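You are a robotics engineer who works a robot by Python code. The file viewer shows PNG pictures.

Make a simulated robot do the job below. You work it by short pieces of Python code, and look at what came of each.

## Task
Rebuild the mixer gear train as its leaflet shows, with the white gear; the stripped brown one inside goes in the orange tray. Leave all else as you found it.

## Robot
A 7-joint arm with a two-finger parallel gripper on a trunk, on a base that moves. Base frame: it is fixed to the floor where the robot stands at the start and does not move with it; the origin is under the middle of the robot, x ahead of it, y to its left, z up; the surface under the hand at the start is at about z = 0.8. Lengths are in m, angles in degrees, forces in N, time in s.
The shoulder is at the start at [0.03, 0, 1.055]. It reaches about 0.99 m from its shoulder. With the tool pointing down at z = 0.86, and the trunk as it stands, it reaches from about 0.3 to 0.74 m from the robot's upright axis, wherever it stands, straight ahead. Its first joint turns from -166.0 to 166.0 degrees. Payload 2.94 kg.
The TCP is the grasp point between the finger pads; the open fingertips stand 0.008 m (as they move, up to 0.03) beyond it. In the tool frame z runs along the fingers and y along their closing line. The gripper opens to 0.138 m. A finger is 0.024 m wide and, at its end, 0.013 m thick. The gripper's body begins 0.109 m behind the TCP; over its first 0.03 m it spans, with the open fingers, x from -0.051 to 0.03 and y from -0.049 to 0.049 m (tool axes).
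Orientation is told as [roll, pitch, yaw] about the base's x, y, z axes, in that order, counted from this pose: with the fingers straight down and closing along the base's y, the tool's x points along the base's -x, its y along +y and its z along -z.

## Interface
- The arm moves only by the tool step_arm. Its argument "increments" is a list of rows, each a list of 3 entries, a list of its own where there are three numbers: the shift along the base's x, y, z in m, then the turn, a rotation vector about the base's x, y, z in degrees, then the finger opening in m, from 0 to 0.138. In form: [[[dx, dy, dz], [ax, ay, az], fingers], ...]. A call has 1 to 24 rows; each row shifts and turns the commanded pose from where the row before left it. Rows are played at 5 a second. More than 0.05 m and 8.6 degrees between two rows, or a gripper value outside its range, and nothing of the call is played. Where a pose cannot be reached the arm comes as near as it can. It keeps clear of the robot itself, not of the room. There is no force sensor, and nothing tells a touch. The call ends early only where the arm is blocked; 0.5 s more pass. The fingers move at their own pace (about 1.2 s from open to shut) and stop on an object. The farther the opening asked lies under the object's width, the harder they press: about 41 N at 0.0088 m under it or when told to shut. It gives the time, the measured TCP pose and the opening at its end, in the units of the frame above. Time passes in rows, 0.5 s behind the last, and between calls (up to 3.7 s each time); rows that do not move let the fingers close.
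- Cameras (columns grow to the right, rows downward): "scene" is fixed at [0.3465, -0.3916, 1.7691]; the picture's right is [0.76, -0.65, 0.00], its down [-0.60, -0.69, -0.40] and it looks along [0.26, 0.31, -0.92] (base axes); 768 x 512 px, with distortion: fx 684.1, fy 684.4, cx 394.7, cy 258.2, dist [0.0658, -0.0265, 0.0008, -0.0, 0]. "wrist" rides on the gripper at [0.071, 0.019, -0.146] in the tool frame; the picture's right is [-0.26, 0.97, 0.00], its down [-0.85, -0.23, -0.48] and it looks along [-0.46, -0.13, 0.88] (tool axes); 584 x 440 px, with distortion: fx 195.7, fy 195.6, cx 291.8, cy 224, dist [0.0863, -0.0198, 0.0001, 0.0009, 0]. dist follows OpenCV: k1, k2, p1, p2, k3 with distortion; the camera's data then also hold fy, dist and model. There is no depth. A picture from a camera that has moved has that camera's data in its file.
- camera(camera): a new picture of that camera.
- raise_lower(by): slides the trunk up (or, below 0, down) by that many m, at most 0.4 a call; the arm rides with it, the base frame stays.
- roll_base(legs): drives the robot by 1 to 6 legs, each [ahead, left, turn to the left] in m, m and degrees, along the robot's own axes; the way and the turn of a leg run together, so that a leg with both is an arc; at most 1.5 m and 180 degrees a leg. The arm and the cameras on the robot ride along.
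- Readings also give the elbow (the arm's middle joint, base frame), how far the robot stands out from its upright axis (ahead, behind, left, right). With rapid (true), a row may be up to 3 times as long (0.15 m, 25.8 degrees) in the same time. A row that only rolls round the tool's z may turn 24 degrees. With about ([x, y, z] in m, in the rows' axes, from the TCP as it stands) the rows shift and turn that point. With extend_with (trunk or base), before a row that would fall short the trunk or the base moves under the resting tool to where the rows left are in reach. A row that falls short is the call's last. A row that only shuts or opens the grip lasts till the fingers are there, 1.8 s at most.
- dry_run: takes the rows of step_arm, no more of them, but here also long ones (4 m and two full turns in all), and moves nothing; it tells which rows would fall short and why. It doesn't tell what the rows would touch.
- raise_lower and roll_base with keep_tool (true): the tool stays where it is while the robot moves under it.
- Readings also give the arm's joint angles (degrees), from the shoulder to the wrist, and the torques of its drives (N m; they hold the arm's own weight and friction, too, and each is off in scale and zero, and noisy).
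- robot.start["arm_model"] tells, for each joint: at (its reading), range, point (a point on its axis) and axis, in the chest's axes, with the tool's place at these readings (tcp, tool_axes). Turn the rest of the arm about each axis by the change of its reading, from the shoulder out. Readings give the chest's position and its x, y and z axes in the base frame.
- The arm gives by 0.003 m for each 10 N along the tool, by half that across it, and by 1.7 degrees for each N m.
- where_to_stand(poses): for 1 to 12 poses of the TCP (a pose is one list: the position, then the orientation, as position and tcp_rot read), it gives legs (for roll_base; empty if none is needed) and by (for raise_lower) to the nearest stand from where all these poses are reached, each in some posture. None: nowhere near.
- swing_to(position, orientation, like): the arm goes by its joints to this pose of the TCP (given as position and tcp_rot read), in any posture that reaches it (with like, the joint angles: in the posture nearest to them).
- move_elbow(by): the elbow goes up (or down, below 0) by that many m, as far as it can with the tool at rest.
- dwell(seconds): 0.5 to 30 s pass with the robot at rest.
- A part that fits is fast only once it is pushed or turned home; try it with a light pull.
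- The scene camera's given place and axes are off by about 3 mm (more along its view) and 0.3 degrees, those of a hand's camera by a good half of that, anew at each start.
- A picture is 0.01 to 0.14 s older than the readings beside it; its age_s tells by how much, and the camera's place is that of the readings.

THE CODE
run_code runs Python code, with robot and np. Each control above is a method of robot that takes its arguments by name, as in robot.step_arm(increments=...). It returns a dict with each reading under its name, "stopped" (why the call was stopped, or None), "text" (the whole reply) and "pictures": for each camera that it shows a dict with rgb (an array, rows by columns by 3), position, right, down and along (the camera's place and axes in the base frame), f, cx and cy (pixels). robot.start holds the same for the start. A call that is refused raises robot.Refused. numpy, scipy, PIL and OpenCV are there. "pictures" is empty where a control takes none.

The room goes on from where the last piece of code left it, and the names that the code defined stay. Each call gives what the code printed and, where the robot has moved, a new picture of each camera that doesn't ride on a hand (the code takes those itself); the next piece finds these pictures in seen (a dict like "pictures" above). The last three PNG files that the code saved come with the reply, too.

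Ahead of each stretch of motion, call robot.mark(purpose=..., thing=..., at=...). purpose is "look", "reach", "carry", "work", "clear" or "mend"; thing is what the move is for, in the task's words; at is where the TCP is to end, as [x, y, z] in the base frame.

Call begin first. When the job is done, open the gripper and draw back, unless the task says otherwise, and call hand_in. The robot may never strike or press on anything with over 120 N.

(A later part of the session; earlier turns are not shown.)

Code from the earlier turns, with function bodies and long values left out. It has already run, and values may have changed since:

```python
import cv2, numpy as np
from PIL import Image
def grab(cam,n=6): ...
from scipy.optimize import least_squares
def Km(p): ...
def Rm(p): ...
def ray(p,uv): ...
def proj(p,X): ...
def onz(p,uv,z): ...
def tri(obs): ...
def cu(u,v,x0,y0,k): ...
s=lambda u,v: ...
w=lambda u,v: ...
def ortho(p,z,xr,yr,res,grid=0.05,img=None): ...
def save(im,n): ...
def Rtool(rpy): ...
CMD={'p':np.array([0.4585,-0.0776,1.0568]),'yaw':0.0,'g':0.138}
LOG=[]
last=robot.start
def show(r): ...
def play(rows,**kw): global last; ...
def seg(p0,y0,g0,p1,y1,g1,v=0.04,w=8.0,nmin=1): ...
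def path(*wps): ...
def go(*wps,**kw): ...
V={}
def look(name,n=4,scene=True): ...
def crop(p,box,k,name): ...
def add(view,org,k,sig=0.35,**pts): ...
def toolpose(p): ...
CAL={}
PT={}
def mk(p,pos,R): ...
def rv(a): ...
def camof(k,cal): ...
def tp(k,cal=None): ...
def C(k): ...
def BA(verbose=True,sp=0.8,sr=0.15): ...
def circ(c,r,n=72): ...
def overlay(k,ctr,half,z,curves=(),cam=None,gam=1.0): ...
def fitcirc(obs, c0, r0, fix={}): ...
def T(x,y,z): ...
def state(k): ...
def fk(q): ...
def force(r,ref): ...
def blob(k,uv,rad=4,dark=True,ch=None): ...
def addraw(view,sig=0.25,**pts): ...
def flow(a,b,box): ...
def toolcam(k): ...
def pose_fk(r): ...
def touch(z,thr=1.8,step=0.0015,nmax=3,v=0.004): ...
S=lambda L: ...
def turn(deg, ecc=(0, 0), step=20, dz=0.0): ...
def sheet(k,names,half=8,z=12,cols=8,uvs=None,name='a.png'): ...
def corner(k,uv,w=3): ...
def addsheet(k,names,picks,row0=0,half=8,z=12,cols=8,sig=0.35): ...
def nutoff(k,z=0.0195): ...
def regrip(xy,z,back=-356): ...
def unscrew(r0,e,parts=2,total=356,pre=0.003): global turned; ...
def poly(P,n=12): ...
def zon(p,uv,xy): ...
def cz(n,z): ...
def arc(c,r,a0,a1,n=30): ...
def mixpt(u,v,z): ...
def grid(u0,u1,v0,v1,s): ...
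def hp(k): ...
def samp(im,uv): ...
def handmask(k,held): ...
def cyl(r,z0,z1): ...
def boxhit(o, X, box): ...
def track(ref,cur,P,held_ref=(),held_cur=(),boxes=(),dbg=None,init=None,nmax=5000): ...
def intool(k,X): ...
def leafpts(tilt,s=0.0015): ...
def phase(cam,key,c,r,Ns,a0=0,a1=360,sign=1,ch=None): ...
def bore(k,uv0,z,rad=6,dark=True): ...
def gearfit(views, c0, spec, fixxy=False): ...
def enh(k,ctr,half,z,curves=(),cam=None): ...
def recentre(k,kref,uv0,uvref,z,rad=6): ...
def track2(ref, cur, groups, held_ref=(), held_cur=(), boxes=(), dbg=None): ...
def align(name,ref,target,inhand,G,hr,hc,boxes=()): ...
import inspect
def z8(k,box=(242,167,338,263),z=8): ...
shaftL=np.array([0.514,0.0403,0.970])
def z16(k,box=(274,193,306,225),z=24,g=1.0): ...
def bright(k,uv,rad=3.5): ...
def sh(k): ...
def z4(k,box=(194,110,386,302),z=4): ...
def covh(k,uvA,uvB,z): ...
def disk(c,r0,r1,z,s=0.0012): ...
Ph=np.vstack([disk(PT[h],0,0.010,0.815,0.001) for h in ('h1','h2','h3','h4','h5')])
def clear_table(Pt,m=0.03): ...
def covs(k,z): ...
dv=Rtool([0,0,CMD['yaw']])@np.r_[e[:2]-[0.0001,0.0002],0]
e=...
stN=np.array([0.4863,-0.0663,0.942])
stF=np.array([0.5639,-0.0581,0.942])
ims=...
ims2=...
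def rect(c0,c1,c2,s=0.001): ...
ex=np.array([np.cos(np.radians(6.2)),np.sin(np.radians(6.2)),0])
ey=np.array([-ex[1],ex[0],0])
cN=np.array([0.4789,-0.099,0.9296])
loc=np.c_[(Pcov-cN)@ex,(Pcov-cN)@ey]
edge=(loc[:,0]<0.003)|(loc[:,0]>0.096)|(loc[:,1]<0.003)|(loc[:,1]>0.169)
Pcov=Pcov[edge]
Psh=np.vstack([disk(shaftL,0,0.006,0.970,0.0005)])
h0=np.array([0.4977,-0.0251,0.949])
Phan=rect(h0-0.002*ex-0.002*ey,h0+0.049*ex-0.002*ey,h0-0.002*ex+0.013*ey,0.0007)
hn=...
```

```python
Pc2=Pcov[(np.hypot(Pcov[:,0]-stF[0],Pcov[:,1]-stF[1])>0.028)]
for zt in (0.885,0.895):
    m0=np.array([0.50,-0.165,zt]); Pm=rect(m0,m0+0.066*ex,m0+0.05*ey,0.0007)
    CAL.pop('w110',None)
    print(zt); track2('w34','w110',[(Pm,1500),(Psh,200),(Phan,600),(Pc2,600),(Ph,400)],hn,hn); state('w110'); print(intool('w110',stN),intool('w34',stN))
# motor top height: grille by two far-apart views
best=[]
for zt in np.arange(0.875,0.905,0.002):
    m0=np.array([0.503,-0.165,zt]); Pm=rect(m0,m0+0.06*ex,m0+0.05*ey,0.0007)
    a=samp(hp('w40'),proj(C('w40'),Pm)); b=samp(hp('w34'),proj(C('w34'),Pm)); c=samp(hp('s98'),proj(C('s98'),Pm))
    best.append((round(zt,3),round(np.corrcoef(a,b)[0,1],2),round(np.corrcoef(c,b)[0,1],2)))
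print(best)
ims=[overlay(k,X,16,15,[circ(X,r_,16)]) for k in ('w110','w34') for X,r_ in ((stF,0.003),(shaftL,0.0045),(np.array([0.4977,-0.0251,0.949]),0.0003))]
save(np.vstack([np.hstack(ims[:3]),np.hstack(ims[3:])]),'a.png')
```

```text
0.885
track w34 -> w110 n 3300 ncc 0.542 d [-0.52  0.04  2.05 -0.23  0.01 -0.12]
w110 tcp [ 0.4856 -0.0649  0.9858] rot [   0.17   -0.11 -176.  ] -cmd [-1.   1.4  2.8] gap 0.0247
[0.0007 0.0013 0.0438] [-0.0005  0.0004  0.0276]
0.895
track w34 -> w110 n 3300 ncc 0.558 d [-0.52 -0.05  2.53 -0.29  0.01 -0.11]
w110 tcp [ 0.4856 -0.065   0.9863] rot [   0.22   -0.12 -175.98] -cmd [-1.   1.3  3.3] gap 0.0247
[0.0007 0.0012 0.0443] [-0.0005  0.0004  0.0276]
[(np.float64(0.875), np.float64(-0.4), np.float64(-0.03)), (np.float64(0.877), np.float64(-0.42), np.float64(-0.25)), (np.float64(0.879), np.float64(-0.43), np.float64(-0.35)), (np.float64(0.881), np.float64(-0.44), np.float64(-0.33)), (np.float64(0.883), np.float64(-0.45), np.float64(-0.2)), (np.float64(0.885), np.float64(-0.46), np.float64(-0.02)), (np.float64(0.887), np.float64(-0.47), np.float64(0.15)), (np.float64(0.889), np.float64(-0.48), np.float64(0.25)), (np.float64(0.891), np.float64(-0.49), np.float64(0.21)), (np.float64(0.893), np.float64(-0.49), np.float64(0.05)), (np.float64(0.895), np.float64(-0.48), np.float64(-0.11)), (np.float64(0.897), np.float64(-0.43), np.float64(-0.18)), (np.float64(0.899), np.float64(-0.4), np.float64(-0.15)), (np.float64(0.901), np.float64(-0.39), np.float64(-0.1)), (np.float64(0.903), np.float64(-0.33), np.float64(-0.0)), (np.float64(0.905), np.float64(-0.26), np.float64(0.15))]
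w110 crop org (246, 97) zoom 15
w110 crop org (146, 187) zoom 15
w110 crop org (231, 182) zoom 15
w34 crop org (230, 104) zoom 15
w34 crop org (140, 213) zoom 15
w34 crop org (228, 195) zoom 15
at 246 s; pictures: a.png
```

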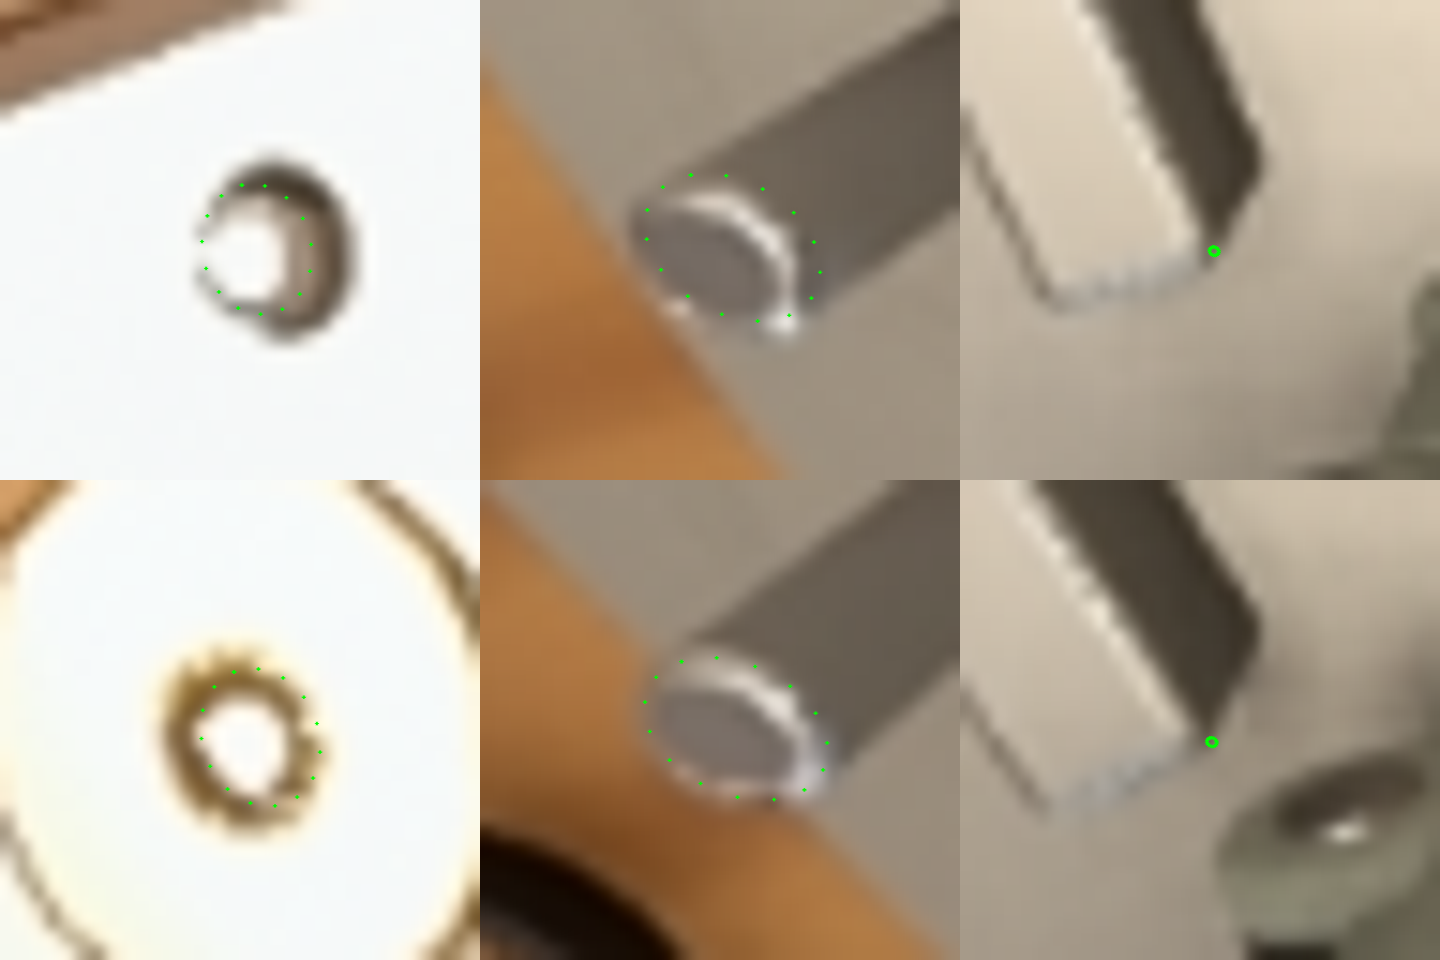

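```python
def fitpose(cur,obs,sig=(1.2,1.2,1.2,.15,.15,.15)):
    def f(d):
        c=camof(cur,{'m':CAL['m'],cur:d}); return np.r_[np.concatenate([(proj(c,np.array(X))[0]-uv)/s for X,uv,s in obs]),d/np.array(sig)]
    s=least_squares(f,np.zeros(6),jac=lambda x:np.array([(f(x+e)-f(x-e))/(2*np.abs(e).sum()) for e in np.diag([.1,.1,.1,.02,.02,.02])]).T); CAL[cur]=s.x; print('fit',s.x.round(2),'res',f(s.x)[:-6].round(1)); return s.x
CAL.pop('w110',None)
o=[(onz(C('w34'),cu(245,260,230,104,15),0.942),cu(243,255,246,97,15),0.3),(onz(C('w34'),cu(242,256,140,213,15),0.970),cu(228,262,146,187,15),0.3),(onz(C('w34'),cu(240,275,228,195,15),0.949),cu(250,265,231,182,15),0.7)]
for h in ('h1','h2','h3'):
    u0=blob('w34',proj(C('w34'),PT[h])[0],4.5); u1=blob('w110',proj(C('w110'),PT[h])[0],4.5); o.append((onz(C('w34'),u0,0.815),u1,0.4))
print([x[0] for x in o]); fitpose('w110',o); state('w110')
XN=tp('w34')[0]+tp('w34')[1]@np.array([-0.0004,0.0002,0.0276]); print(XN,intool('w110',XN))
```

```text
[array([ 0.564 , -0.0573,  0.942 ]), array([0.5139, 0.0413, 0.97  ]), array([ 0.4971, -0.024 ,  0.949 ]), array([0.6074, 0.2194, 0.815 ]), array([0.6423, 0.2211, 0.815 ]), array([0.6823, 0.2232, 0.815 ])]
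fit [-0.27 -0.03  0.91 -0.09 -0.01 -0.07] res [ 0.2 -0.3 -0.   0.4 -1.   0.8  0.2  0.1  0.2 -0.   0.  -0.4]
w110 tcp [ 0.4859 -0.0649  0.9847] rot [   0.03   -0.08 -175.94] -cmd [-0.7  1.4  1.7] gap 0.0247
[ 0.4864 -0.0661  0.942 ] [0.0005 0.0011 0.0427]
at 246 s; pictures: none, as the robot has not moved
```

```python
OBS=[x[0] for x in o]
def feat(k,X,ref,rad=7):
    # template match of a feature from ref view
    a=hp(ref); b=hp(k); ur=proj(C(ref),X)[0]; uc=proj(C(k),X)[0]
    yy,xx=np.mgrid[-rad:rad+.1:.5,-rad:rad+.1:.5]; m=np.hypot(xx,yy)<=rad; off=np.c_[xx[m],yy[m]]
    sc=np.linalg.norm(X-C(ref)['position'])/np.linalg.norm(X-C(k)['position'])
    A=samp(a,ur+off); best=(-2,None)
    for st,R_ in ((0.5,3),(0.1,0.5)):
        c0=uc if best[1] is None else best[1]
        for dx in np.arange(-R_,R_+.01,st):
            for dy in np.arange(-R_,R_+.01,st):
                c=np.corrcoef(A,samp(b,c0+[dx,dy]+off*sc))[0,1]
                if c>best[0]: best=(c,c0+[dx,dy])
    return best
def refit(k,ref,Xs,rads=None):
    CAL.pop(k,None); ob=[]
    for i,X in enumerate(Xs):
        c,uv=feat(k,np.array(X),ref,5 if rads is None else rads[i]); 
        if c>0.7: ob.append((X,uv,0.3))
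        else: print('weak',i,round(c,2))
    fitpose(k,ob); state(k)
go(dict(d=[0.0008,-0.0009,-0.005],v=0.003))
look('111',n=5); refit('w111','w110',OBS,[4,6,6,5,5,5]); e=nutoff('w111'); s_=intool('w111',XN); print(s_)
dv=Rtool([0,0,CMD['yaw']])@np.r_[(s_-e)[:2],0]; print(dv*1000)
```

```text
t 246.3 pos [0.487, -0.0661, 0.9788] rot [0.1, -0.1, -175.9] gap 0.0247 stopped None | cmd [ 0.4874 -0.0672  0.978 ] 184.0 0.0 | d(mm) [-0.4  1.1  0.8]
   q [54.1, 27.7, 59.8, 101.5, -26.3, 66.1, -170.2] tau [0.31, -11.19, 3.93, -11.48, 0.08, 0.09, -0.02]
fit [-0.9  -0.16 -0.38 -0.04  0.01  0.06] res [-0.  -0.   0.1  0.5 -0.2 -0.4 -0.  -0.1  0.3  0.2 -0.2 -0.1]
w111 tcp [ 0.4866 -0.0655  0.9791] rot [  -0.04   -0.12 -175.73] -cmd [-0.8  1.7  1.1] gap 0.0247
nut in tool [-0.0005  0.0001  0.0195] [289.9802 209.9508]
[-0.0001  0.0005  0.0371]
[ 0.4451 -0.4392  0.    ]
at 246 s; pictures: scene
```

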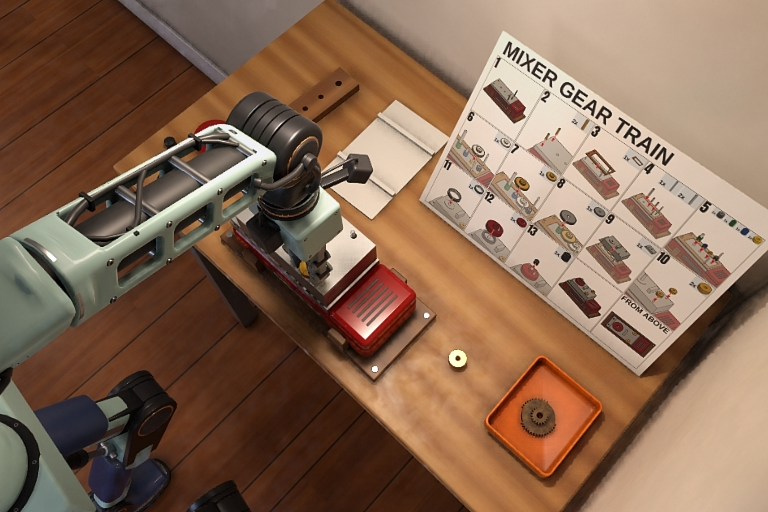

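```python
ra=last
r=go(dict(d=[0.0003,-0.0004,-0.005],v=0.002)); F=force(r,ra); print(pose_fk(r))
for i in range(4):
    if F[2]<-3.5: break
    r=go(dict(d=[0,0,-0.002])); F=force(r,ra); print(pose_fk(r))
look('112',n=5); refit('w112','w111',OBS,[4,6,6,5,5,5]); e=nutoff('w112'); s_=intool('w112',XN); print(s_)
save(np.hstack([z16('w112'),z16('w34')]),'a.png')
```

```text
t 247.2 pos [0.4881, -0.0671, 0.9729] rot [0.1, 0.1, -175.8] gap 0.0247 stopped None | cmd [ 0.4877 -0.0676  0.973 ] 184.0 0.0 | d(mm) [ 0.4  0.5 -0.1]
   q [56.9, 31.1, 64.8, 101.9, -30.7, 67.0, -166.8] tau [0.96, -10.79, 4.01, -10.44, -0.3, 0.04, -0.13]
   force by hand on thing ~ [-0.9 -0.3 -1.3] tau7 -0.11
[ 0.4881 -0.0673  0.9739]
t 247.8 pos [0.4871, -0.0683, 0.9715] rot [0.1, 0.1, -175.9] gap 0.0247 stopped None | cmd [ 0.4877 -0.0676  0.971 ] 184.0 0.0 | d(mm) [-0.6 -0.7  0.5]
   q [57.0, 31.1, 64.8, 102.2, -30.7, 66.7, -166.8] tau [0.98, -10.8, 3.38, -10.07, -0.53, 0.18, -0.08]
   force by hand on thing ~ [-1.4 -0.9 -2. ] tau7 -0.06
[ 0.4874 -0.067   0.9724]
t 248.2 pos [0.4879, -0.0671, 0.9705] rot [0.1, 0.1, -175.9] gap 0.0247 stopped None | cmd [ 0.4877 -0.0676  0.969 ] 184.0 0.0 | d(mm) [0.2 0.5 1.5]
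   q [56.8, 31.2, 64.6, 102.4, -30.8, 66.4, -166.6] tau [1.5, -10.45, 3.25, -9.41, -0.47, 0.46, -0.13]
   force by hand on thing ~ [-2.7 -1.2 -2.6] tau7 -0.11
[ 0.4874 -0.0663  0.9702]
t 248.8 pos [0.4878, -0.0671, 0.9705] rot [0.1, 0.2, -175.9] gap 0.0247 stopped None | cmd [ 0.4877 -0.0676  0.967 ] 184.0 0.0 | d(mm) [0.1 0.5 3.5]
   q [56.8, 31.3, 64.6, 102.4, -30.9, 66.3, -166.6] tau [1.23, -7.99, 1.98, -6.73, -0.69, 0.78, 0.01]
   force by hand on thing ~ [ -3.6  -0.8 -10.4] tau7 0.03
[ 0.4879 -0.0664  0.9697]
weak 5 0.38
fit [ 0.1  -0.31 -0.2  -0.01 -0.02  0.05] res [-0.4 -0.3  0.3 -0.1  0.2  0.4  0.   0.2 -0.  -0.2]
w112 tcp [ 0.4867 -0.0656  0.9699] rot [  -0.03    0.04 -175.71] -cmd [-1.   2.   2.9] gap 0.0247
nut in tool [-0.0002  0.0001  0.0195] [289.944  209.5758]
[-0.0003  0.0005  0.0279]
at 249 s; pictures: scene, a.png
```

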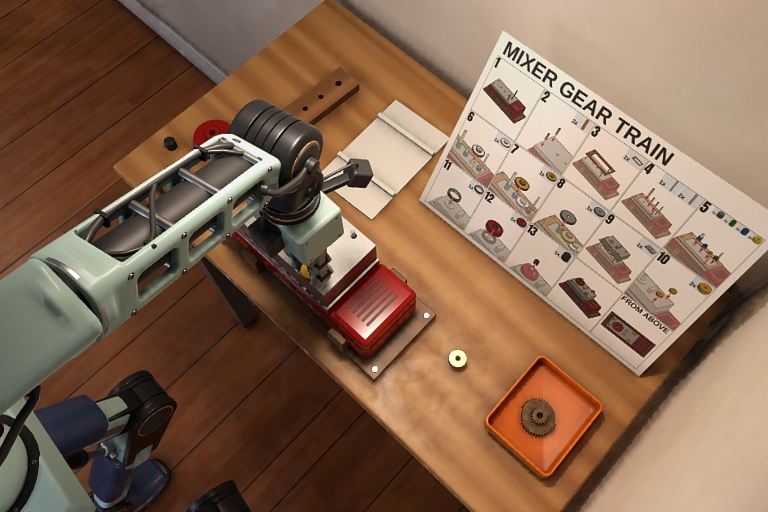

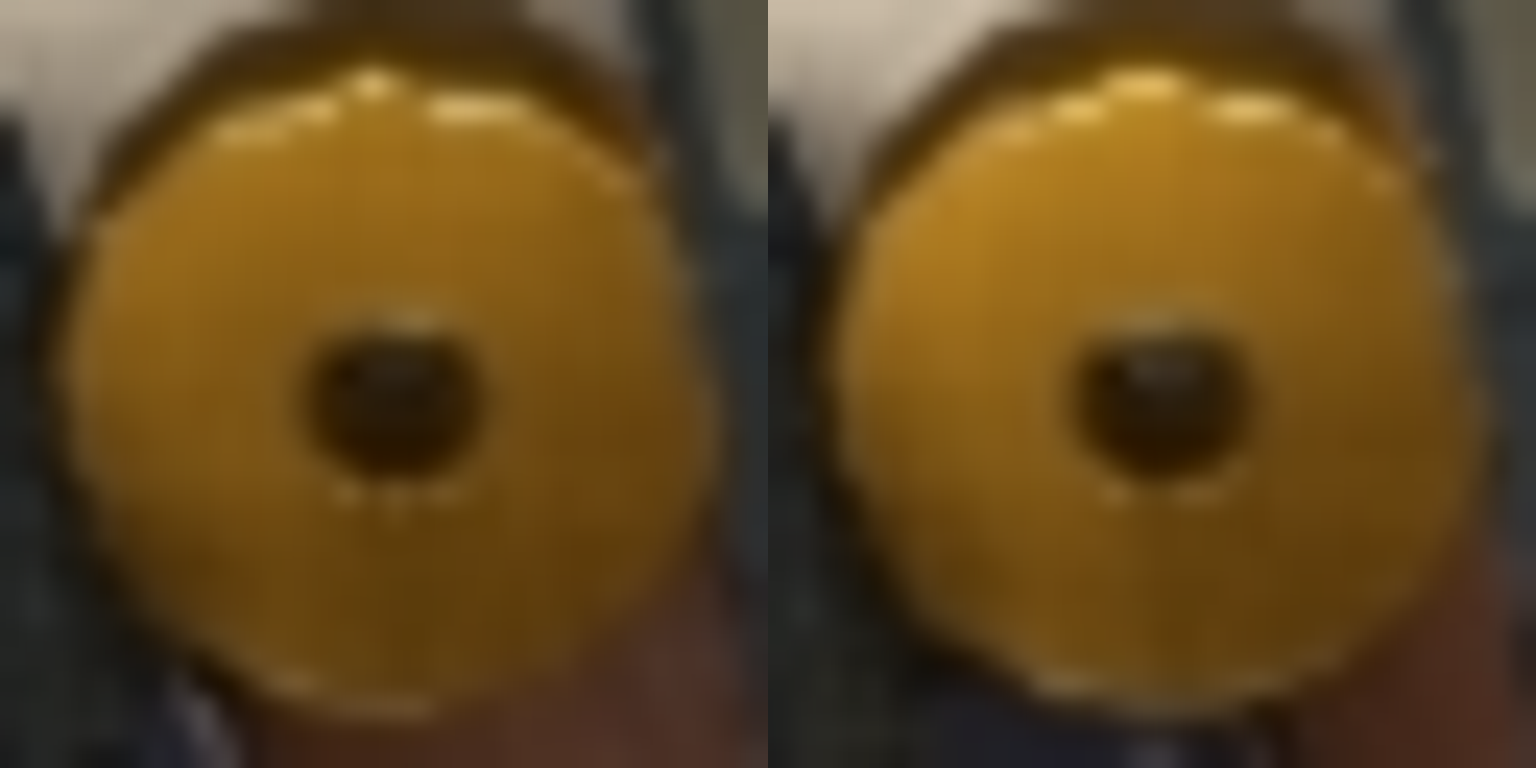

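```python
robot.mark(purpose='work',thing='thumb nut',at=[0.4868,-0.0662,0.9645])
go(dict(p=[0.487,-0.0666,0.968],yaw=176))
r0=last
try:
    r=turn(-180,step=20,dz=-0.0005); force(r,ra); print(pose_fk(r))
    r=turn(-178,step=20,dz=-0.0005); print(pose_fk(r))
except robot.Refused as ex_: print('refused',ex_)
look('113',n=5); nutoff('w113'); state('w113')
save(np.hstack([z16('w113'),z16('w112')]),'a.png')
for i,(c,r) in enumerate(LOG[:86]):
    if abs(c['p'][1]+0.062)<0.008 and c['p'][2]>0.95: print(i,c['p'].round(4),round(c['yaw'],1),c['g'],pose_fk(r).round(4),r['finger_gap'],r['joint torques'][6],r['tcp_rot'][2])
```

```text
t 249.4 pos [0.4878, -0.0672, 0.9705] rot [0.0, 0.1, 176.0] gap 0.0247 stopped None | cmd [ 0.487  -0.0666  0.968 ] 176.0 0.0 | d(mm) [ 0.8 -0.6  2.5]
   q [56.1, 30.0, 62.8, 102.6, -29.3, 65.5, -159.7] tau [1.1, -10.26, 2.09, -7.33, -0.3, 1.12, -0.01]
t 251.7 pos [0.486, -0.0659, 0.9688] rot [-0.1, -0.1, -3.9] gap 0.0247 stopped None | cmd [ 0.487  -0.0666  0.9675] -4.0 0.0 | d(mm) [-1.   0.7  1.3]
   q [29.0, 18.9, 25.2, 102.9, -9.3, 60.0, 3.5] tau [0.67, -10.34, 0.52, -10.33, 0.02, 0.33, -0.13]
   force by hand on thing ~ [-1.4 -3.4 -2.6] tau7 -0.11
[ 0.4865 -0.0664  0.9691]
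t 253.8 pos [0.4884, -0.0665, 0.969] rot [-0.1, 0.4, 178.1] gap 0.0247 stopped None | cmd [ 0.487  -0.0666  0.967 ] -182.0 0.0 | d(mm) [1.4 0.1 2. ]
   q [4.8, 17.6, -4.4, 102.8, 1.8, 59.3, 172.1] tau [0.77, -10.33, -1.2, -7.19, -0.48, 0.86, -0.1]
[ 0.4876 -0.0669  0.9687]
nut in tool [-0.0003  0.0003  0.0195] [290.1392 209.6277]
w113 tcp [ 0.4868 -0.0667  0.9675] rot [ -0.36   0.35 178.07] -cmd [-0.2 -0.1  0.5] gap 0.0247
25 [ 0.4872 -0.066   0.965 ] -84.0 0.045 [ 0.4879 -0.0666  0.9635] 0.0448 0.04 -84.1
26 [ 0.486  -0.0657  0.965 ] -84.0 0.0 [ 0.487  -0.0657  0.9637] 0.0269 -0.06 -84.1
27 [ 0.486  -0.0657  0.97  ] -84.0 0.0 [ 0.4866 -0.0656  0.9647] 0.0269 0.07 -84.1
28 [ 0.486  -0.0657  0.967 ] -84.0 0.0 [ 0.4871 -0.0657  0.9644] 0.0269 -0.11 -84.1
29 [ 0.486  -0.0657  0.967 ] -44.0 0.0 [ 0.4867 -0.0659  0.9639] 0.0269 -0.18 -44.0
30 [ 0.4864 -0.0655  0.967 ] 16.0 0.0 [ 0.4865 -0.066   0.9645] 0.0269 -0.1 16.2
31 [ 0.4866 -0.0648  0.967 ] 76.0 0.0 [ 0.4871 -0.0666  0.965 ] 0.0269 -0.18 76.0
32 [ 0.4861 -0.0643  0.967 ] 136.0 0.0 [ 0.4868 -0.0665  0.9645] 0.0269 -0.1 136.2
33 [ 0.4854 -0.0645  0.967 ] 176.0 0.0 [ 0.4869 -0.0662  0.9651] 0.0269 -0.15 176.1
34 [ 0.4862 -0.0659  0.9652] 176.0 0.037 [ 0.4862 -0.0653  0.9646] 0.0364 -0.11 175.8
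35 [ 0.4862 -0.0659  0.9652] -84.0 0.037 [ 0.4852 -0.0662  0.9645] 0.0364 -0.04 -84.2
36 [ 0.4862 -0.0659  0.9652] -180.0 0.037 [ 0.4854 -0.0667  0.9649] 0.0364 -0.1 179.7
37 [ 0.4865 -0.0662  0.9656] -180.0 0.0 [ 0.4857 -0.0662  0.9644] 0.0269 -0.02 179.7
38 [ 0.4865 -0.0662  0.9684] -91.0 0.0 [ 0.4869 -0.0685  0.965 ] 0.0269 -0.13 -91.0
39 [ 0.4878 -0.0675  0.9686] -2.0 0.0 [ 0.4888 -0.0661  0.9654] 0.0269 -0.12 -1.9
40 [ 0.4891 -0.0662  0.9688] 87.0 0.0 [ 0.4869 -0.0647  0.9659] 0.0269 -0.18 87.0
41 [ 0.4879 -0.0649  0.969 ] 176.0 0.0 [ 0.4847 -0.0657  0.9655] 0.0269 -0.11 176.0
42 [ 0.4872 -0.0662  0.9665] 176.0 0.037 [ 0.4872 -0.066   0.9667] 0.0366 -0.02 176.1
43 [ 0.4872 -0.0662  0.9665] -84.0 0.037 [ 0.4873 -0.0663  0.9665] 0.0366 -0.11 -84.4
44 [ 0.4872 -0.0662  0.9665] -180.0 0.037 [ 0.4878 -0.066   0.966 ] 0.0366 -0.05 179.8
45 [ 0.4876 -0.0662  0.9665] -180.0 0.0 [ 0.4881 -0.0666  0.966 ] 0.0268 -0.09 179.7
46 [ 0.4876 -0.0662  0.9697] -91.0 0.0 [ 0.4871 -0.0658  0.9661] 0.0268 -0.16 -91.0
47 [ 0.4868 -0.0654  0.9699] -2.0 0.0 [ 0.4856 -0.0666  0.9665] 0.0268 -0.12 -1.9
48 [ 0.4859 -0.0662  0.9701] 87.0 0.0 [ 0.4866 -0.0668  0.9672] 0.0268 -0.12 87.0
49 [ 0.4867 -0.067   0.9703] 176.0 0.0 [ 0.4876 -0.066   0.9677] 0.0268 -0.12 176.2
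50 [ 0.487  -0.0662  0.9675] 176.0 0.037 [ 0.4876 -0.0656  0.9685] 0.0372 0.0 176.0
51 [ 0.487  -0.0662  0.9675] -180.0 0.037 [ 0.487  -0.0653  0.9679] 0.0372 -0.08 179.7
52 [ 0.487  -0.0662  0.9675] -180.0 0.0 [ 0.4874 -0.0658  0.9678] 0.0264 -0.02 -180.0
53 [ 0.487  -0.0662  0.9707] -91.0 0.0 [ 0.4866 -0.0671  0.9683] 0.0264 -0.12 -91.1
54 [ 0.4872 -0.0664  0.9709] -2.0 0.0 [ 0.4871 -0.0664  0.9691] 0.0264 -0.15 -2.1
55 [ 0.4873 -0.0662  0.9711] 87.0 0.0 [ 0.4875 -0.0657  0.9693] 0.0264 -0.13 86.9
56 [ 0.4872 -0.066   0.9713] 176.0 0.0 [ 0.487  -0.0665  0.97  ] 0.0249 -0.1 176.0
57 [ 0.487  -0.0662  0.9733] 176.0 0.0 [ 0.4876 -0.0661  0.9707] 0.0249 -0.1 176.1
58 [ 0.4868 -0.0662  0.9688] 176.0 0.037 [ 0.4881 -0.0665  0.9699] 0.037 -0.04 176.0
59 [ 0.4868 -0.0662  0.9688] -180.0 0.037 [ 0.4872 -0.0663  0.9694] 0.037 -0.07 179.9
60 [ 0.4868 -0.0662  0.9688] -180.0 0.0 [ 0.487  -0.0667  0.9686] 0.0246 -0.14 179.9
61 [ 0.4868 -0.0662  0.9723] -2.0 0.0 [ 0.4873 -0.0669  0.9723] 0.0246 -0.14 -2.2
66 [ 0.5645 -0.0578  0.965 ] -180.0 0.042 [ 0.5647 -0.0579  0.9664] 0.0419 -0.06 179.9
67 [ 0.5643 -0.0581  0.964 ] -180.0 0.0 [ 0.5655 -0.0586  0.9652] 0.0269 -0.14 179.8
68 [ 0.5643 -0.0581  0.9655] 184.0 0.0 [ 0.5655 -0.058   0.9669] 0.0269 -0.13 -175.9
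69 [ 0.5637 -0.0581  0.965 ] 184.0 0.037 [ 0.5639 -0.0591  0.9672] 0.0367 -0.02 -175.7
70 [ 0.5637 -0.0581  0.965 ] -182.0 0.037 [ 0.5641 -0.0574  0.9667] 0.0367 -0.07 177.5
71 [ 0.5637 -0.0581  0.965 ] -182.0 0.0 [ 0.5637 -0.0581  0.9659] 0.0265 -0.05 178.0
72 [ 0.5637 -0.0581  0.9665] 184.0 0.0 [ 0.5637 -0.058   0.9675] 0.0261 -0.13 -175.9
73 [ 0.5637 -0.0581  0.966 ] 184.0 0.037 [ 0.5642 -0.0572  0.9664] 0.0368 -0.01 -175.7
74 [ 0.5637 -0.0581  0.966 ] -182.0 0.037 [ 0.5644 -0.0576  0.9668] 0.0368 -0.1 177.9
75 [ 0.5637 -0.0581  0.966 ] -182.0 0.0 [ 0.5643 -0.058   0.9668] 0.025 -0.08 177.9
76 [ 0.5637 -0.0581  0.9675] 184.0 0.0 [ 0.5636 -0.0578  0.9683] 0.025 -0.09 -176.1
77 [ 0.5637 -0.0581  0.967 ] 184.0 0.037 [ 0.5643 -0.0583  0.9686] 0.0373 -0.03 -176.0
78 [ 0.5637 -0.0581  0.967 ] -182.0 0.037 [ 0.5639 -0.0575  0.9686] 0.0373 -0.09 177.6
79 [ 0.5637 -0.0581  0.967 ] -182.0 0.0 [ 0.5644 -0.0585  0.969 ] 0.0252 0.02 178.0
80 [ 0.5637 -0.0581  0.971 ] 184.0 0.0 [ 0.565  -0.0572  0.972 ] 0.0252 0.01 -176.0
81 [ 0.5637 -0.0582  0.975 ] 184.0 0.0 [ 0.565  -0.0578  0.9772] 0.0252 -0.04 -176.2
at 254 s; pictures: scene, a.png
```

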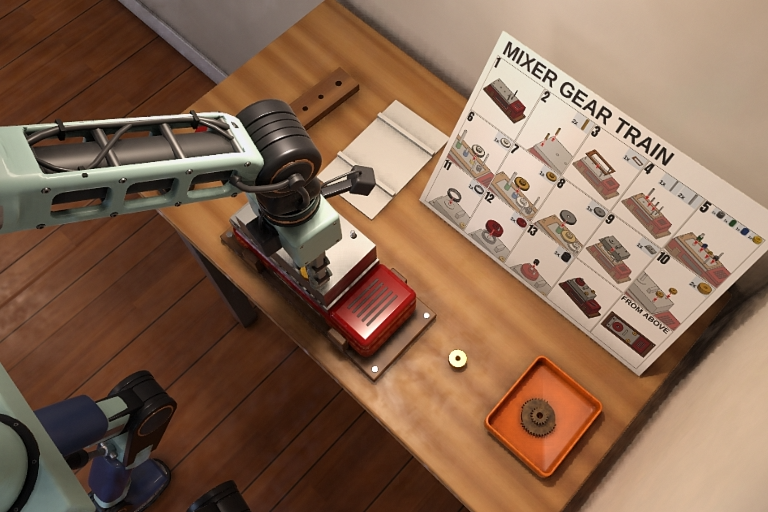

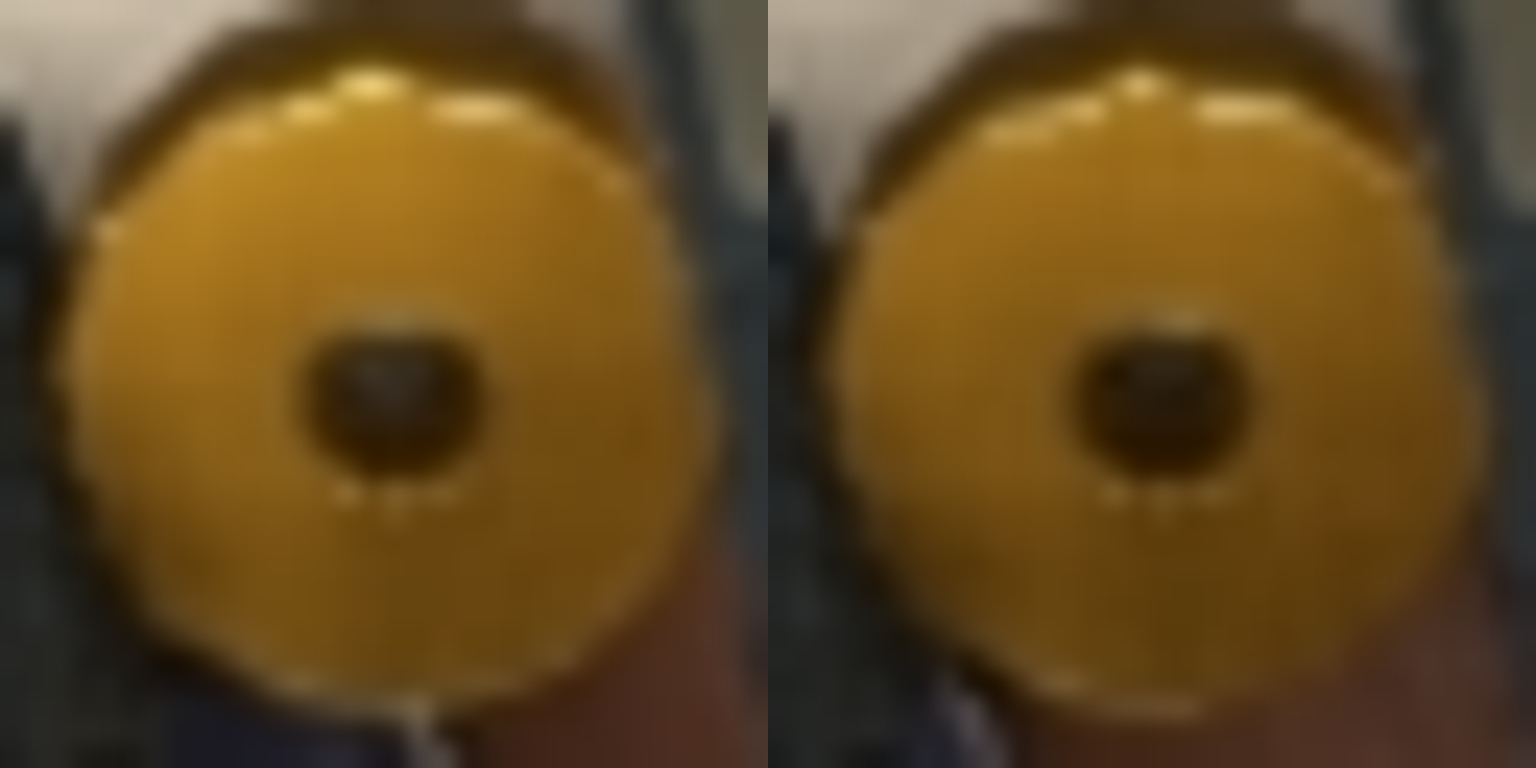

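```python
TOT=366
def stroke(xy,z,deg=-360,dzs=-0.0013,pre=-0.0006,back=360):
    global TOT
    r0,e=regrip(xy,z,back)
    r=turn(deg,step=24,dz=dzs+pre); TOT+=-deg
    print('TOT',TOT,pose_fk(r),'tau7',r['joint torques'][6],'gap',r['finger_gap']); return r0,r
r0,r=stroke((0.4868,-0.0663),0.9683)
r0,r=stroke((0.4868,-0.0663),0.9670)
look('114',n=5); nutoff('w114'); state('w114')
save(np.hstack([z16('w114'),z16('w113')]),'a.png')
```

```text
t 254.5 pos [0.4845, -0.0667, 0.967] rot [0.3, 0.2, 178.0] gap 0.0368 stopped None | cmd [ 0.4868 -0.0663  0.9683] -182.0 0.037 | d(mm) [-2.3 -0.4 -1.3]
   q [4.4, 17.5, -4.5, 103.1, 1.3, 59.3, 172.7] tau [0.61, -11.74, -0.04, -11.63, 0.17, 0.1, -0.14]
t 258.0 pos [0.4855, -0.0673, 0.9677] rot [0.2, 0.1, 178.1] gap 0.0368 stopped None | cmd [ 0.4868 -0.0663  0.9683] 178.0 0.037 | d(mm) [-1.3 -1.  -0.6]
   q [55.4, 29.6, 61.8, 102.9, -28.9, 65.1, -162.1] tau [-0.03, -10.96, 3.76, -9.85, 0.15, -0.08, 0.0]
t 258.7 pos [0.4855, -0.067, 0.9676] rot [0.1, 0.1, 178.0] gap 0.0249 stopped None | cmd [ 0.4868 -0.0663  0.9683] 178.0 0.0 | d(mm) [-1.3 -0.7 -0.7]
   q [55.4, 29.6, 61.8, 102.9, -28.8, 65.1, -162.1] tau [0.87, -10.47, 3.67, -10.62, -0.14, 0.05, -0.09]
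[ 0.4858 -0.0664  0.9679]
nut in tool [ 0.0009 -0.      0.0195] [289.4955 208.5888]
t 262.2 pos [0.4867, -0.0672, 0.966] rot [0.0, -0.1, 177.9] gap 0.0249 stopped None | cmd [ 0.4868 -0.0663  0.9664] -182.0 0.0 | d(mm) [-0.1 -0.9 -0.4]
   q [3.7, 17.8, -5.5, 102.9, 1.8, 59.5, 172.1] tau [0.48, -12.64, -0.87, -9.73, -0.46, 0.3, 0.0]
TOT 726 [ 0.4857 -0.0667  0.9667] tau7 0.0 gap 0.0249
t 262.7 pos [0.4852, -0.0681, 0.9665] rot [0.0, -0.1, 177.8] gap 0.0371 stopped None | cmd [ 0.4868 -0.0663  0.967 ] -182.0 0.037 | d(mm) [-1.6 -1.8 -0.5]
   q [3.8, 17.7, -5.5, 102.9, 1.8, 59.6, 172.1] tau [0.41, -12.33, 0.05, -11.53, 0.08, -0.01, -0.12]
t 266.2 pos [0.4862, -0.0666, 0.9663] rot [0.1, -0.1, 178.3] gap 0.0371 stopped None | cmd [ 0.4868 -0.0663  0.967 ] 178.0 0.037 | d(mm) [-0.6 -0.3 -0.7]
   q [54.5, 28.9, 60.1, 102.9, -27.7, 64.6, -163.4] tau [0.41, -9.89, 3.58, -10.73, -0.01, 0.09, -0.09]
t 266.9 pos [0.4863, -0.0678, 0.9659] rot [-0.1, 0.0, 177.9] gap 0.0245 stopped None | cmd [ 0.4868 -0.0663  0.967 ] 178.0 0.0 | d(mm) [-0.5 -1.5 -1.1]
   q [54.5, 28.9, 60.0, 102.9, -27.5, 64.5, -163.1] tau [0.95, -10.59, 2.8, -11.13, -0.63, 0.18, 0.03]
[ 0.4858 -0.0672  0.9666]
nut in tool [ 0.0009 -0.      0.0195] [289.481  208.5914]
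t 270.3 pos [0.486, -0.0663, 0.9659] rot [0.0, -0.2, 177.9] gap 0.0245 stopped None | cmd [ 0.4868 -0.0663  0.9651] -182.0 0.0 | d(mm) [-0.8  0.   0.8]
   q [1.7, 18.0, -8.0, 102.9, 2.9, 59.5, 171.3] tau [-0.61, -11.95, 0.0, -9.78, 0.49, 0.61, 0.01]
TOT 1086 [ 0.4857 -0.0664  0.9657] tau7 0.01 gap 0.0245
nut in tool [ 0.0009 -0.      0.0195] [289.4871 208.5663]
w114 tcp [ 0.4859 -0.0655  0.9667] rot [ -0.22  -0.16 177.87] -cmd [-0.9  0.8  1.6] gap 0.0245
at 270 s; pictures: scene, a.png
```

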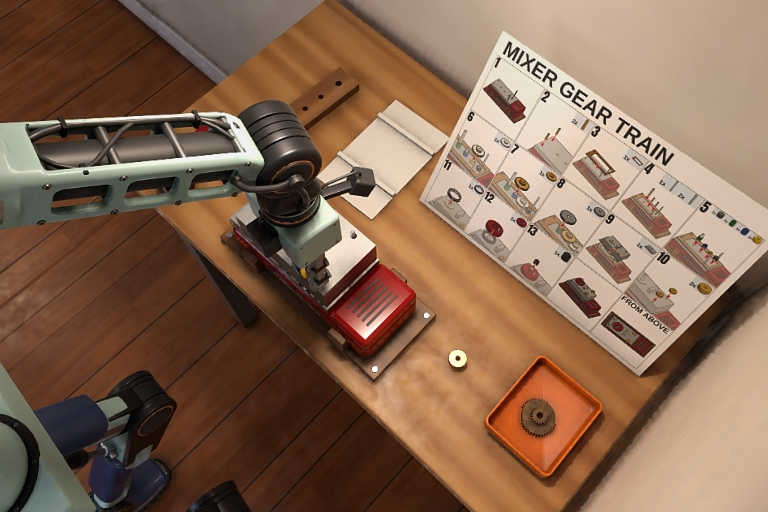

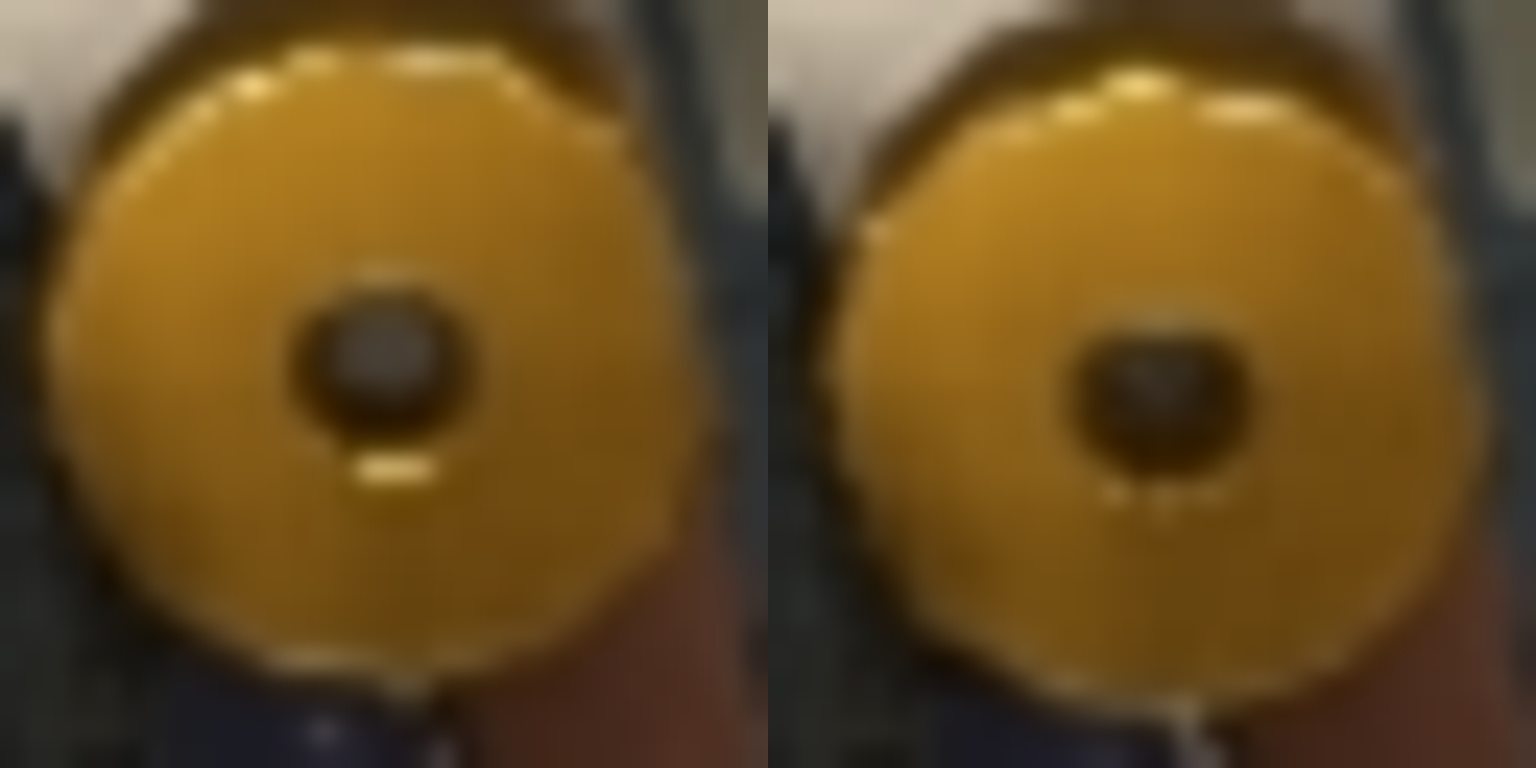

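```python
r0,e=regrip((0.4868,-0.0663),0.9657,366)
r=turn(-240,step=24,dz=-0.0014); TOT+=240
print('TOT',TOT,pose_fk(r),'tau7',r['joint torques'][6],'gap',r['finger_gap'])
for dg in (42,28,28,28):
    if r['joint torques'][6]>0.25 or r['joint torques'][6]<-0.35: break
    r=turn(-dg,step=15,dz=-0.0012*dg/360); TOT+=dg
    print('TOT',TOT,pose_fk(r),'tau7',r['joint torques'][6],'gap',r['finger_gap'])
look('115',n=5); nutoff('w115'); state('w115')
save(np.hstack([z16('w115'),z16('w31')]),'a.png')
```

```text
t 270.9 pos [0.4836, -0.0659, 0.9664] rot [0.0, -0.2, 177.7] gap 0.0372 stopped None | cmd [ 0.4868 -0.0663  0.9657] -182.0 0.037 | d(mm) [-3.2  0.4  0.7]
   q [1.6, 17.9, -8.0, 102.9, 2.9, 59.6, 171.6] tau [0.51, -12.46, -0.06, -10.84, 0.03, -0.05, -0.11]
t 274.6 pos [0.4849, -0.0668, 0.9649] rot [0.1, -0.1, -175.6] gap 0.0372 stopped None | cmd [ 0.4868 -0.0663  0.9657] 184.0 0.037 | d(mm) [-1.9 -0.5 -0.8]
   q [56.3, 30.7, 63.3, 103.0, -30.2, 65.6, -167.4] tau [0.52, -11.0, 4.35, -10.0, 0.09, -0.08, -0.06]
t 275.3 pos [0.4848, -0.0663, 0.9649] rot [0.1, -0.1, -176.0] gap 0.0261 stopped None | cmd [ 0.4868 -0.0663  0.9657] 184.0 0.0 | d(mm) [-2.   0.  -0.8]
   q [56.2, 30.5, 63.2, 103.0, -30.0, 65.5, -167.0] tau [0.39, -10.54, 4.08, -10.76, -0.16, 0.04, -0.05]
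[ 0.4854 -0.0667  0.9666]
nut in tool [ 0.0016 -0.      0.0195] [289.275  207.8897]
t 277.7 pos [0.4866, -0.0678, 0.9656] rot [-0.1, -0.4, -56.2] gap 0.0252 stopped None | cmd [ 0.4868 -0.0663  0.9643] -56.0 0.0 | d(mm) [-0.2 -1.5  1.3]
   q [19.7, 18.2, 13.8, 102.9, -5.4, 59.1, 52.4] tau [-0.33, -11.32, 1.31, -9.22, 0.57, 0.65, 0.07]
TOT 1326 [ 0.4882 -0.0682  0.9664] tau7 0.07 gap 0.0252
t 278.7 pos [0.4875, -0.069, 0.965] rot [0.0, -0.3, -97.9] gap 0.0252 stopped None | cmd [ 0.4868 -0.0663  0.9642] -98.0 0.0 | d(mm) [ 0.7 -2.7  0.8]
   q [13.4, 17.9, 6.1, 102.8, -2.6, 59.3, 91.8] tau [-1.04, -13.06, 1.5, -10.28, 0.97, 0.3, -0.04]
TOT 1368 [ 0.4871 -0.0687  0.9666] tau7 -0.04 gap 0.0252
t 279.4 pos [0.4847, -0.0688, 0.9647] rot [0.2, -0.1, -126.1] gap 0.0252 stopped None | cmd [ 0.4868 -0.0663  0.9641] -126.0 0.0 | d(mm) [-2.1 -2.5  0.6]
   q [11.9, 17.7, 4.3, 103.2, -1.7, 59.1, 119.2] tau [-1.02, -12.78, 1.22, -9.82, 1.02, 0.39, -0.08]
TOT 1396 [ 0.4854 -0.0672  0.9657] tau7 -0.08 gap 0.0252
t 280.2 pos [0.4841, -0.0678, 0.9658] rot [0.3, -0.1, -154.1] gap 0.0252 stopped None | cmd [ 0.4868 -0.0663  0.964 ] -154.0 0.0 | d(mm) [-2.7 -1.5  1.8]
   q [7.7, 17.7, -0.7, 103.1, 0.0, 59.2, 145.7] tau [-0.6, -12.13, 0.82, -11.88, 0.75, 0.14, 0.02]
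TOT 1424 [ 0.4855 -0.0672  0.9659] tau7 0.02 gap 0.0252
t 281.0 pos [0.4849, -0.0662, 0.9642] rot [0.2, -0.1, 178.0] gap 0.0252 stopped None | cmd [ 0.4868 -0.0663  0.9639] -182.0 0.0 | d(mm) [-1.9  0.1  0.3]
   q [3.5, 17.9, -5.6, 103.0, 1.8, 59.3, 172.2] tau [0.15, -11.69, -0.34, -9.89, 0.26, -0.1, 0.16]
TOT 1452 [ 0.4859 -0.066   0.9654] tau7 0.16 gap 0.0252
nut in tool [0.0018 0.0002 0.0195] [289.4169 207.6272]
w115 tcp [ 0.4855 -0.0667  0.9658] rot [ -0.01  -0.14 178.1 ] -cmd [-1.3 -0.4  2. ] gap 0.0252
at 281 s; pictures: scene, a.png
```

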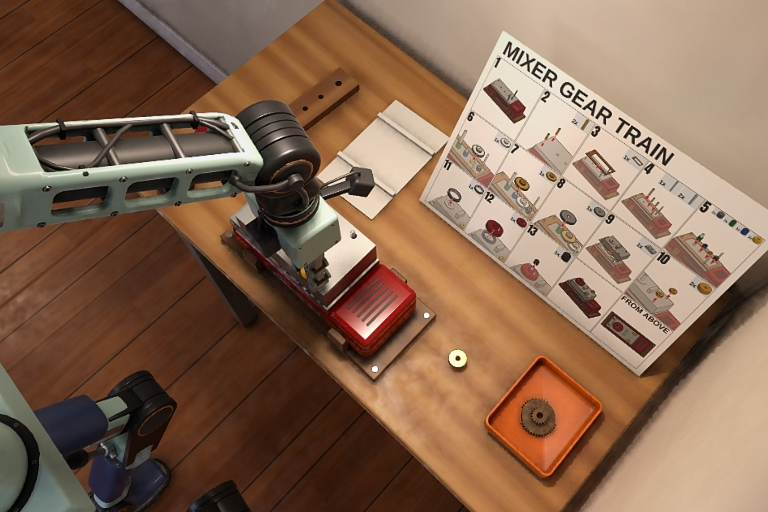

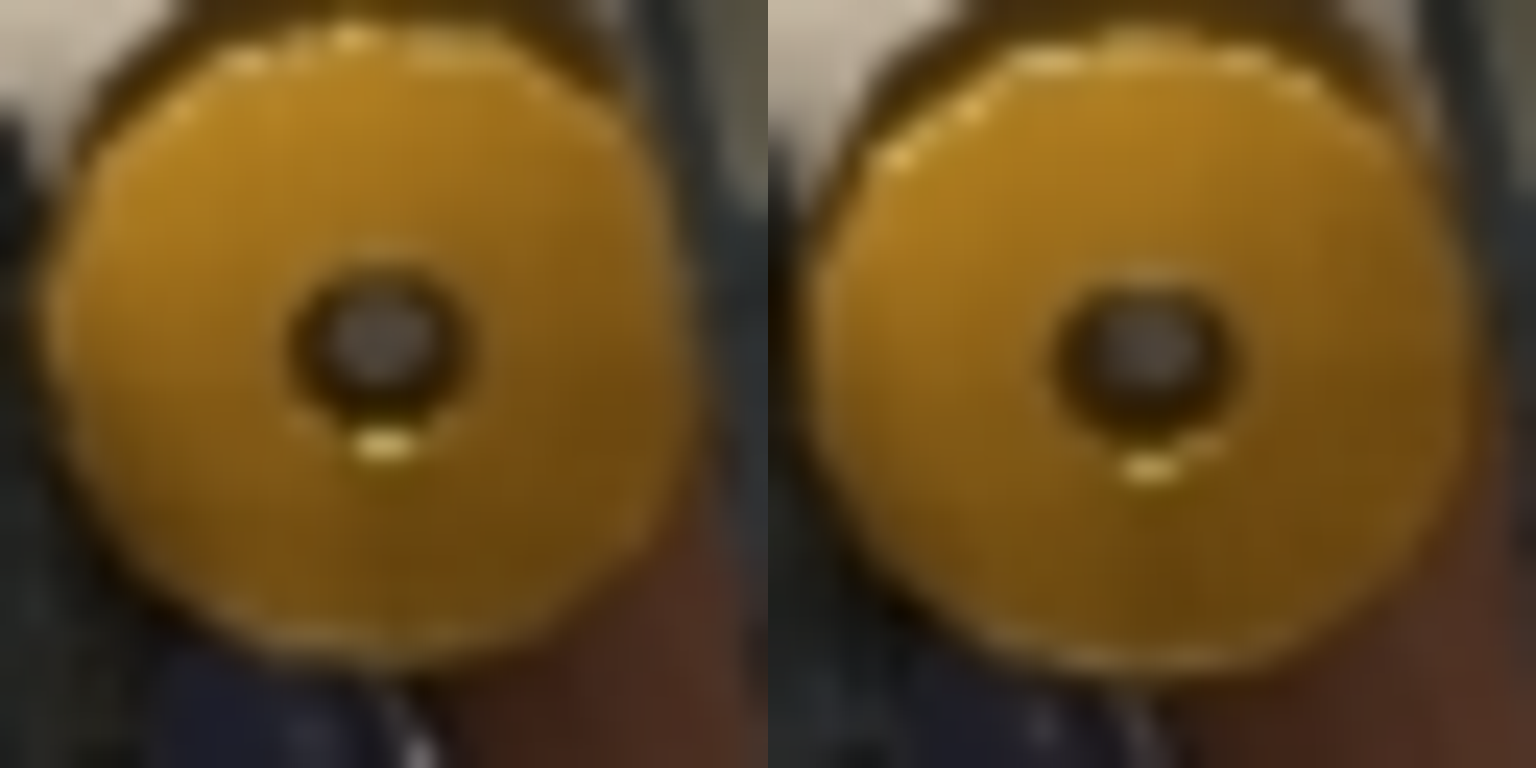

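```python
go(dict(p=[0.4873,-0.0662,0.9648],g=0.035))
turn(90,step=23)
r=go(dict(g=0.0)); look('x',scene=False); e=nutoff('wx'); print(pose_fk(r), r['joint torques'][6])
t0=r['joint torques'][6]
for i in range(6):
    r=turn(-8,step=8,dz=-0.00015); TOT+=8
    print('TOT',TOT,pose_fk(r),'tau7',r['joint torques'][6],'gap',r['finger_gap'],'yaw lag',(r['tcp_rot'][2]-CMD['yaw']+180)%360-180)
    if r['joint torques'][6]>0.33: break
look('116',n=5); nutoff('w116'); state('w116')
save(np.hstack([z16('w116'),z16('wx')]),'a.png')
```

```text
t 281.8 pos [0.4856, -0.0677, 0.9652] rot [0.2, -0.1, 177.9] gap 0.035 stopped None | cmd [ 0.4873 -0.0662  0.9648] -182.0 0.035 | d(mm) [-1.7 -1.5  0.4]
   q [3.6, 17.9, -5.7, 102.8, 1.8, 59.5, 172.2] tau [0.34, -12.62, 0.16, -10.85, 0.11, 0.0, -0.06]
t 283.1 pos [0.4859, -0.0667, 0.9656] rot [0.0, -0.2, -91.6] gap 0.035 stopped None | cmd [ 0.4873 -0.0662  0.9648] -92.0 0.035 | d(mm) [-1.4 -0.5  0.8]
   q [16.3, 17.9, 9.7, 103.0, -3.8, 59.5, 86.5] tau [0.43, -12.18, 1.07, -10.92, 0.19, -0.08, 0.0]
t 283.8 pos [0.4862, -0.0665, 0.9651] rot [0.0, -0.3, -92.0] gap 0.0253 stopped None | cmd [ 0.4873 -0.0662  0.9648] -92.0 0.0 | d(mm) [-1.1 -0.3  0.3]
   q [16.1, 18.0, 9.6, 102.8, -3.7, 59.5, 87.1] tau [0.67, -12.59, 0.21, -9.41, -0.11, 0.46, -0.06]
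nut in tool [ 0.0001 -0.0002  0.0195] [289.5874 209.4458]
[ 0.4867 -0.0664  0.9668] -0.06
t 284.4 pos [0.4863, -0.0665, 0.9651] rot [0.0, -0.2, -99.3] gap 0.0248 stopped None | cmd [ 0.4873 -0.0662  0.9647] -100.0 0.0 | d(mm) [-1.  -0.3  0.4]
   q [15.1, 18.0, 8.3, 102.8, -3.2, 59.4, 93.8] tau [0.96, -12.54, -0.83, -9.81, -0.27, 0.58, 0.25]
TOT 1460 [ 0.487  -0.0669  0.9664] tau7 0.25 gap 0.0248 yaw lag 0.6999999999999886
t 285.0 pos [0.4862, -0.0667, 0.9651] rot [0.2, 0.1, -107.0] gap 0.0248 stopped None | cmd [ 0.4873 -0.0662  0.9645] -108.0 0.0 | d(mm) [-1.1 -0.5  0.6]
   q [14.1, 17.9, 6.9, 102.9, -2.5, 59.3, 100.8] tau [1.06, -12.76, -0.79, -9.65, 0.01, 0.41, 0.44]
TOT 1468 [ 0.4866 -0.0673  0.9663] tau7 0.44 gap 0.0248 yaw lag 0.9999999999999716
nut in tool [0.0004 0.0003 0.0195] [289.9939 208.9605]
w116 tcp [ 0.486  -0.066   0.9664] rot [  -0.14   -0.05 -106.97] -cmd [-1.3  0.2  1.9] gap 0.0248
at 285 s; pictures: scene, a.png
```

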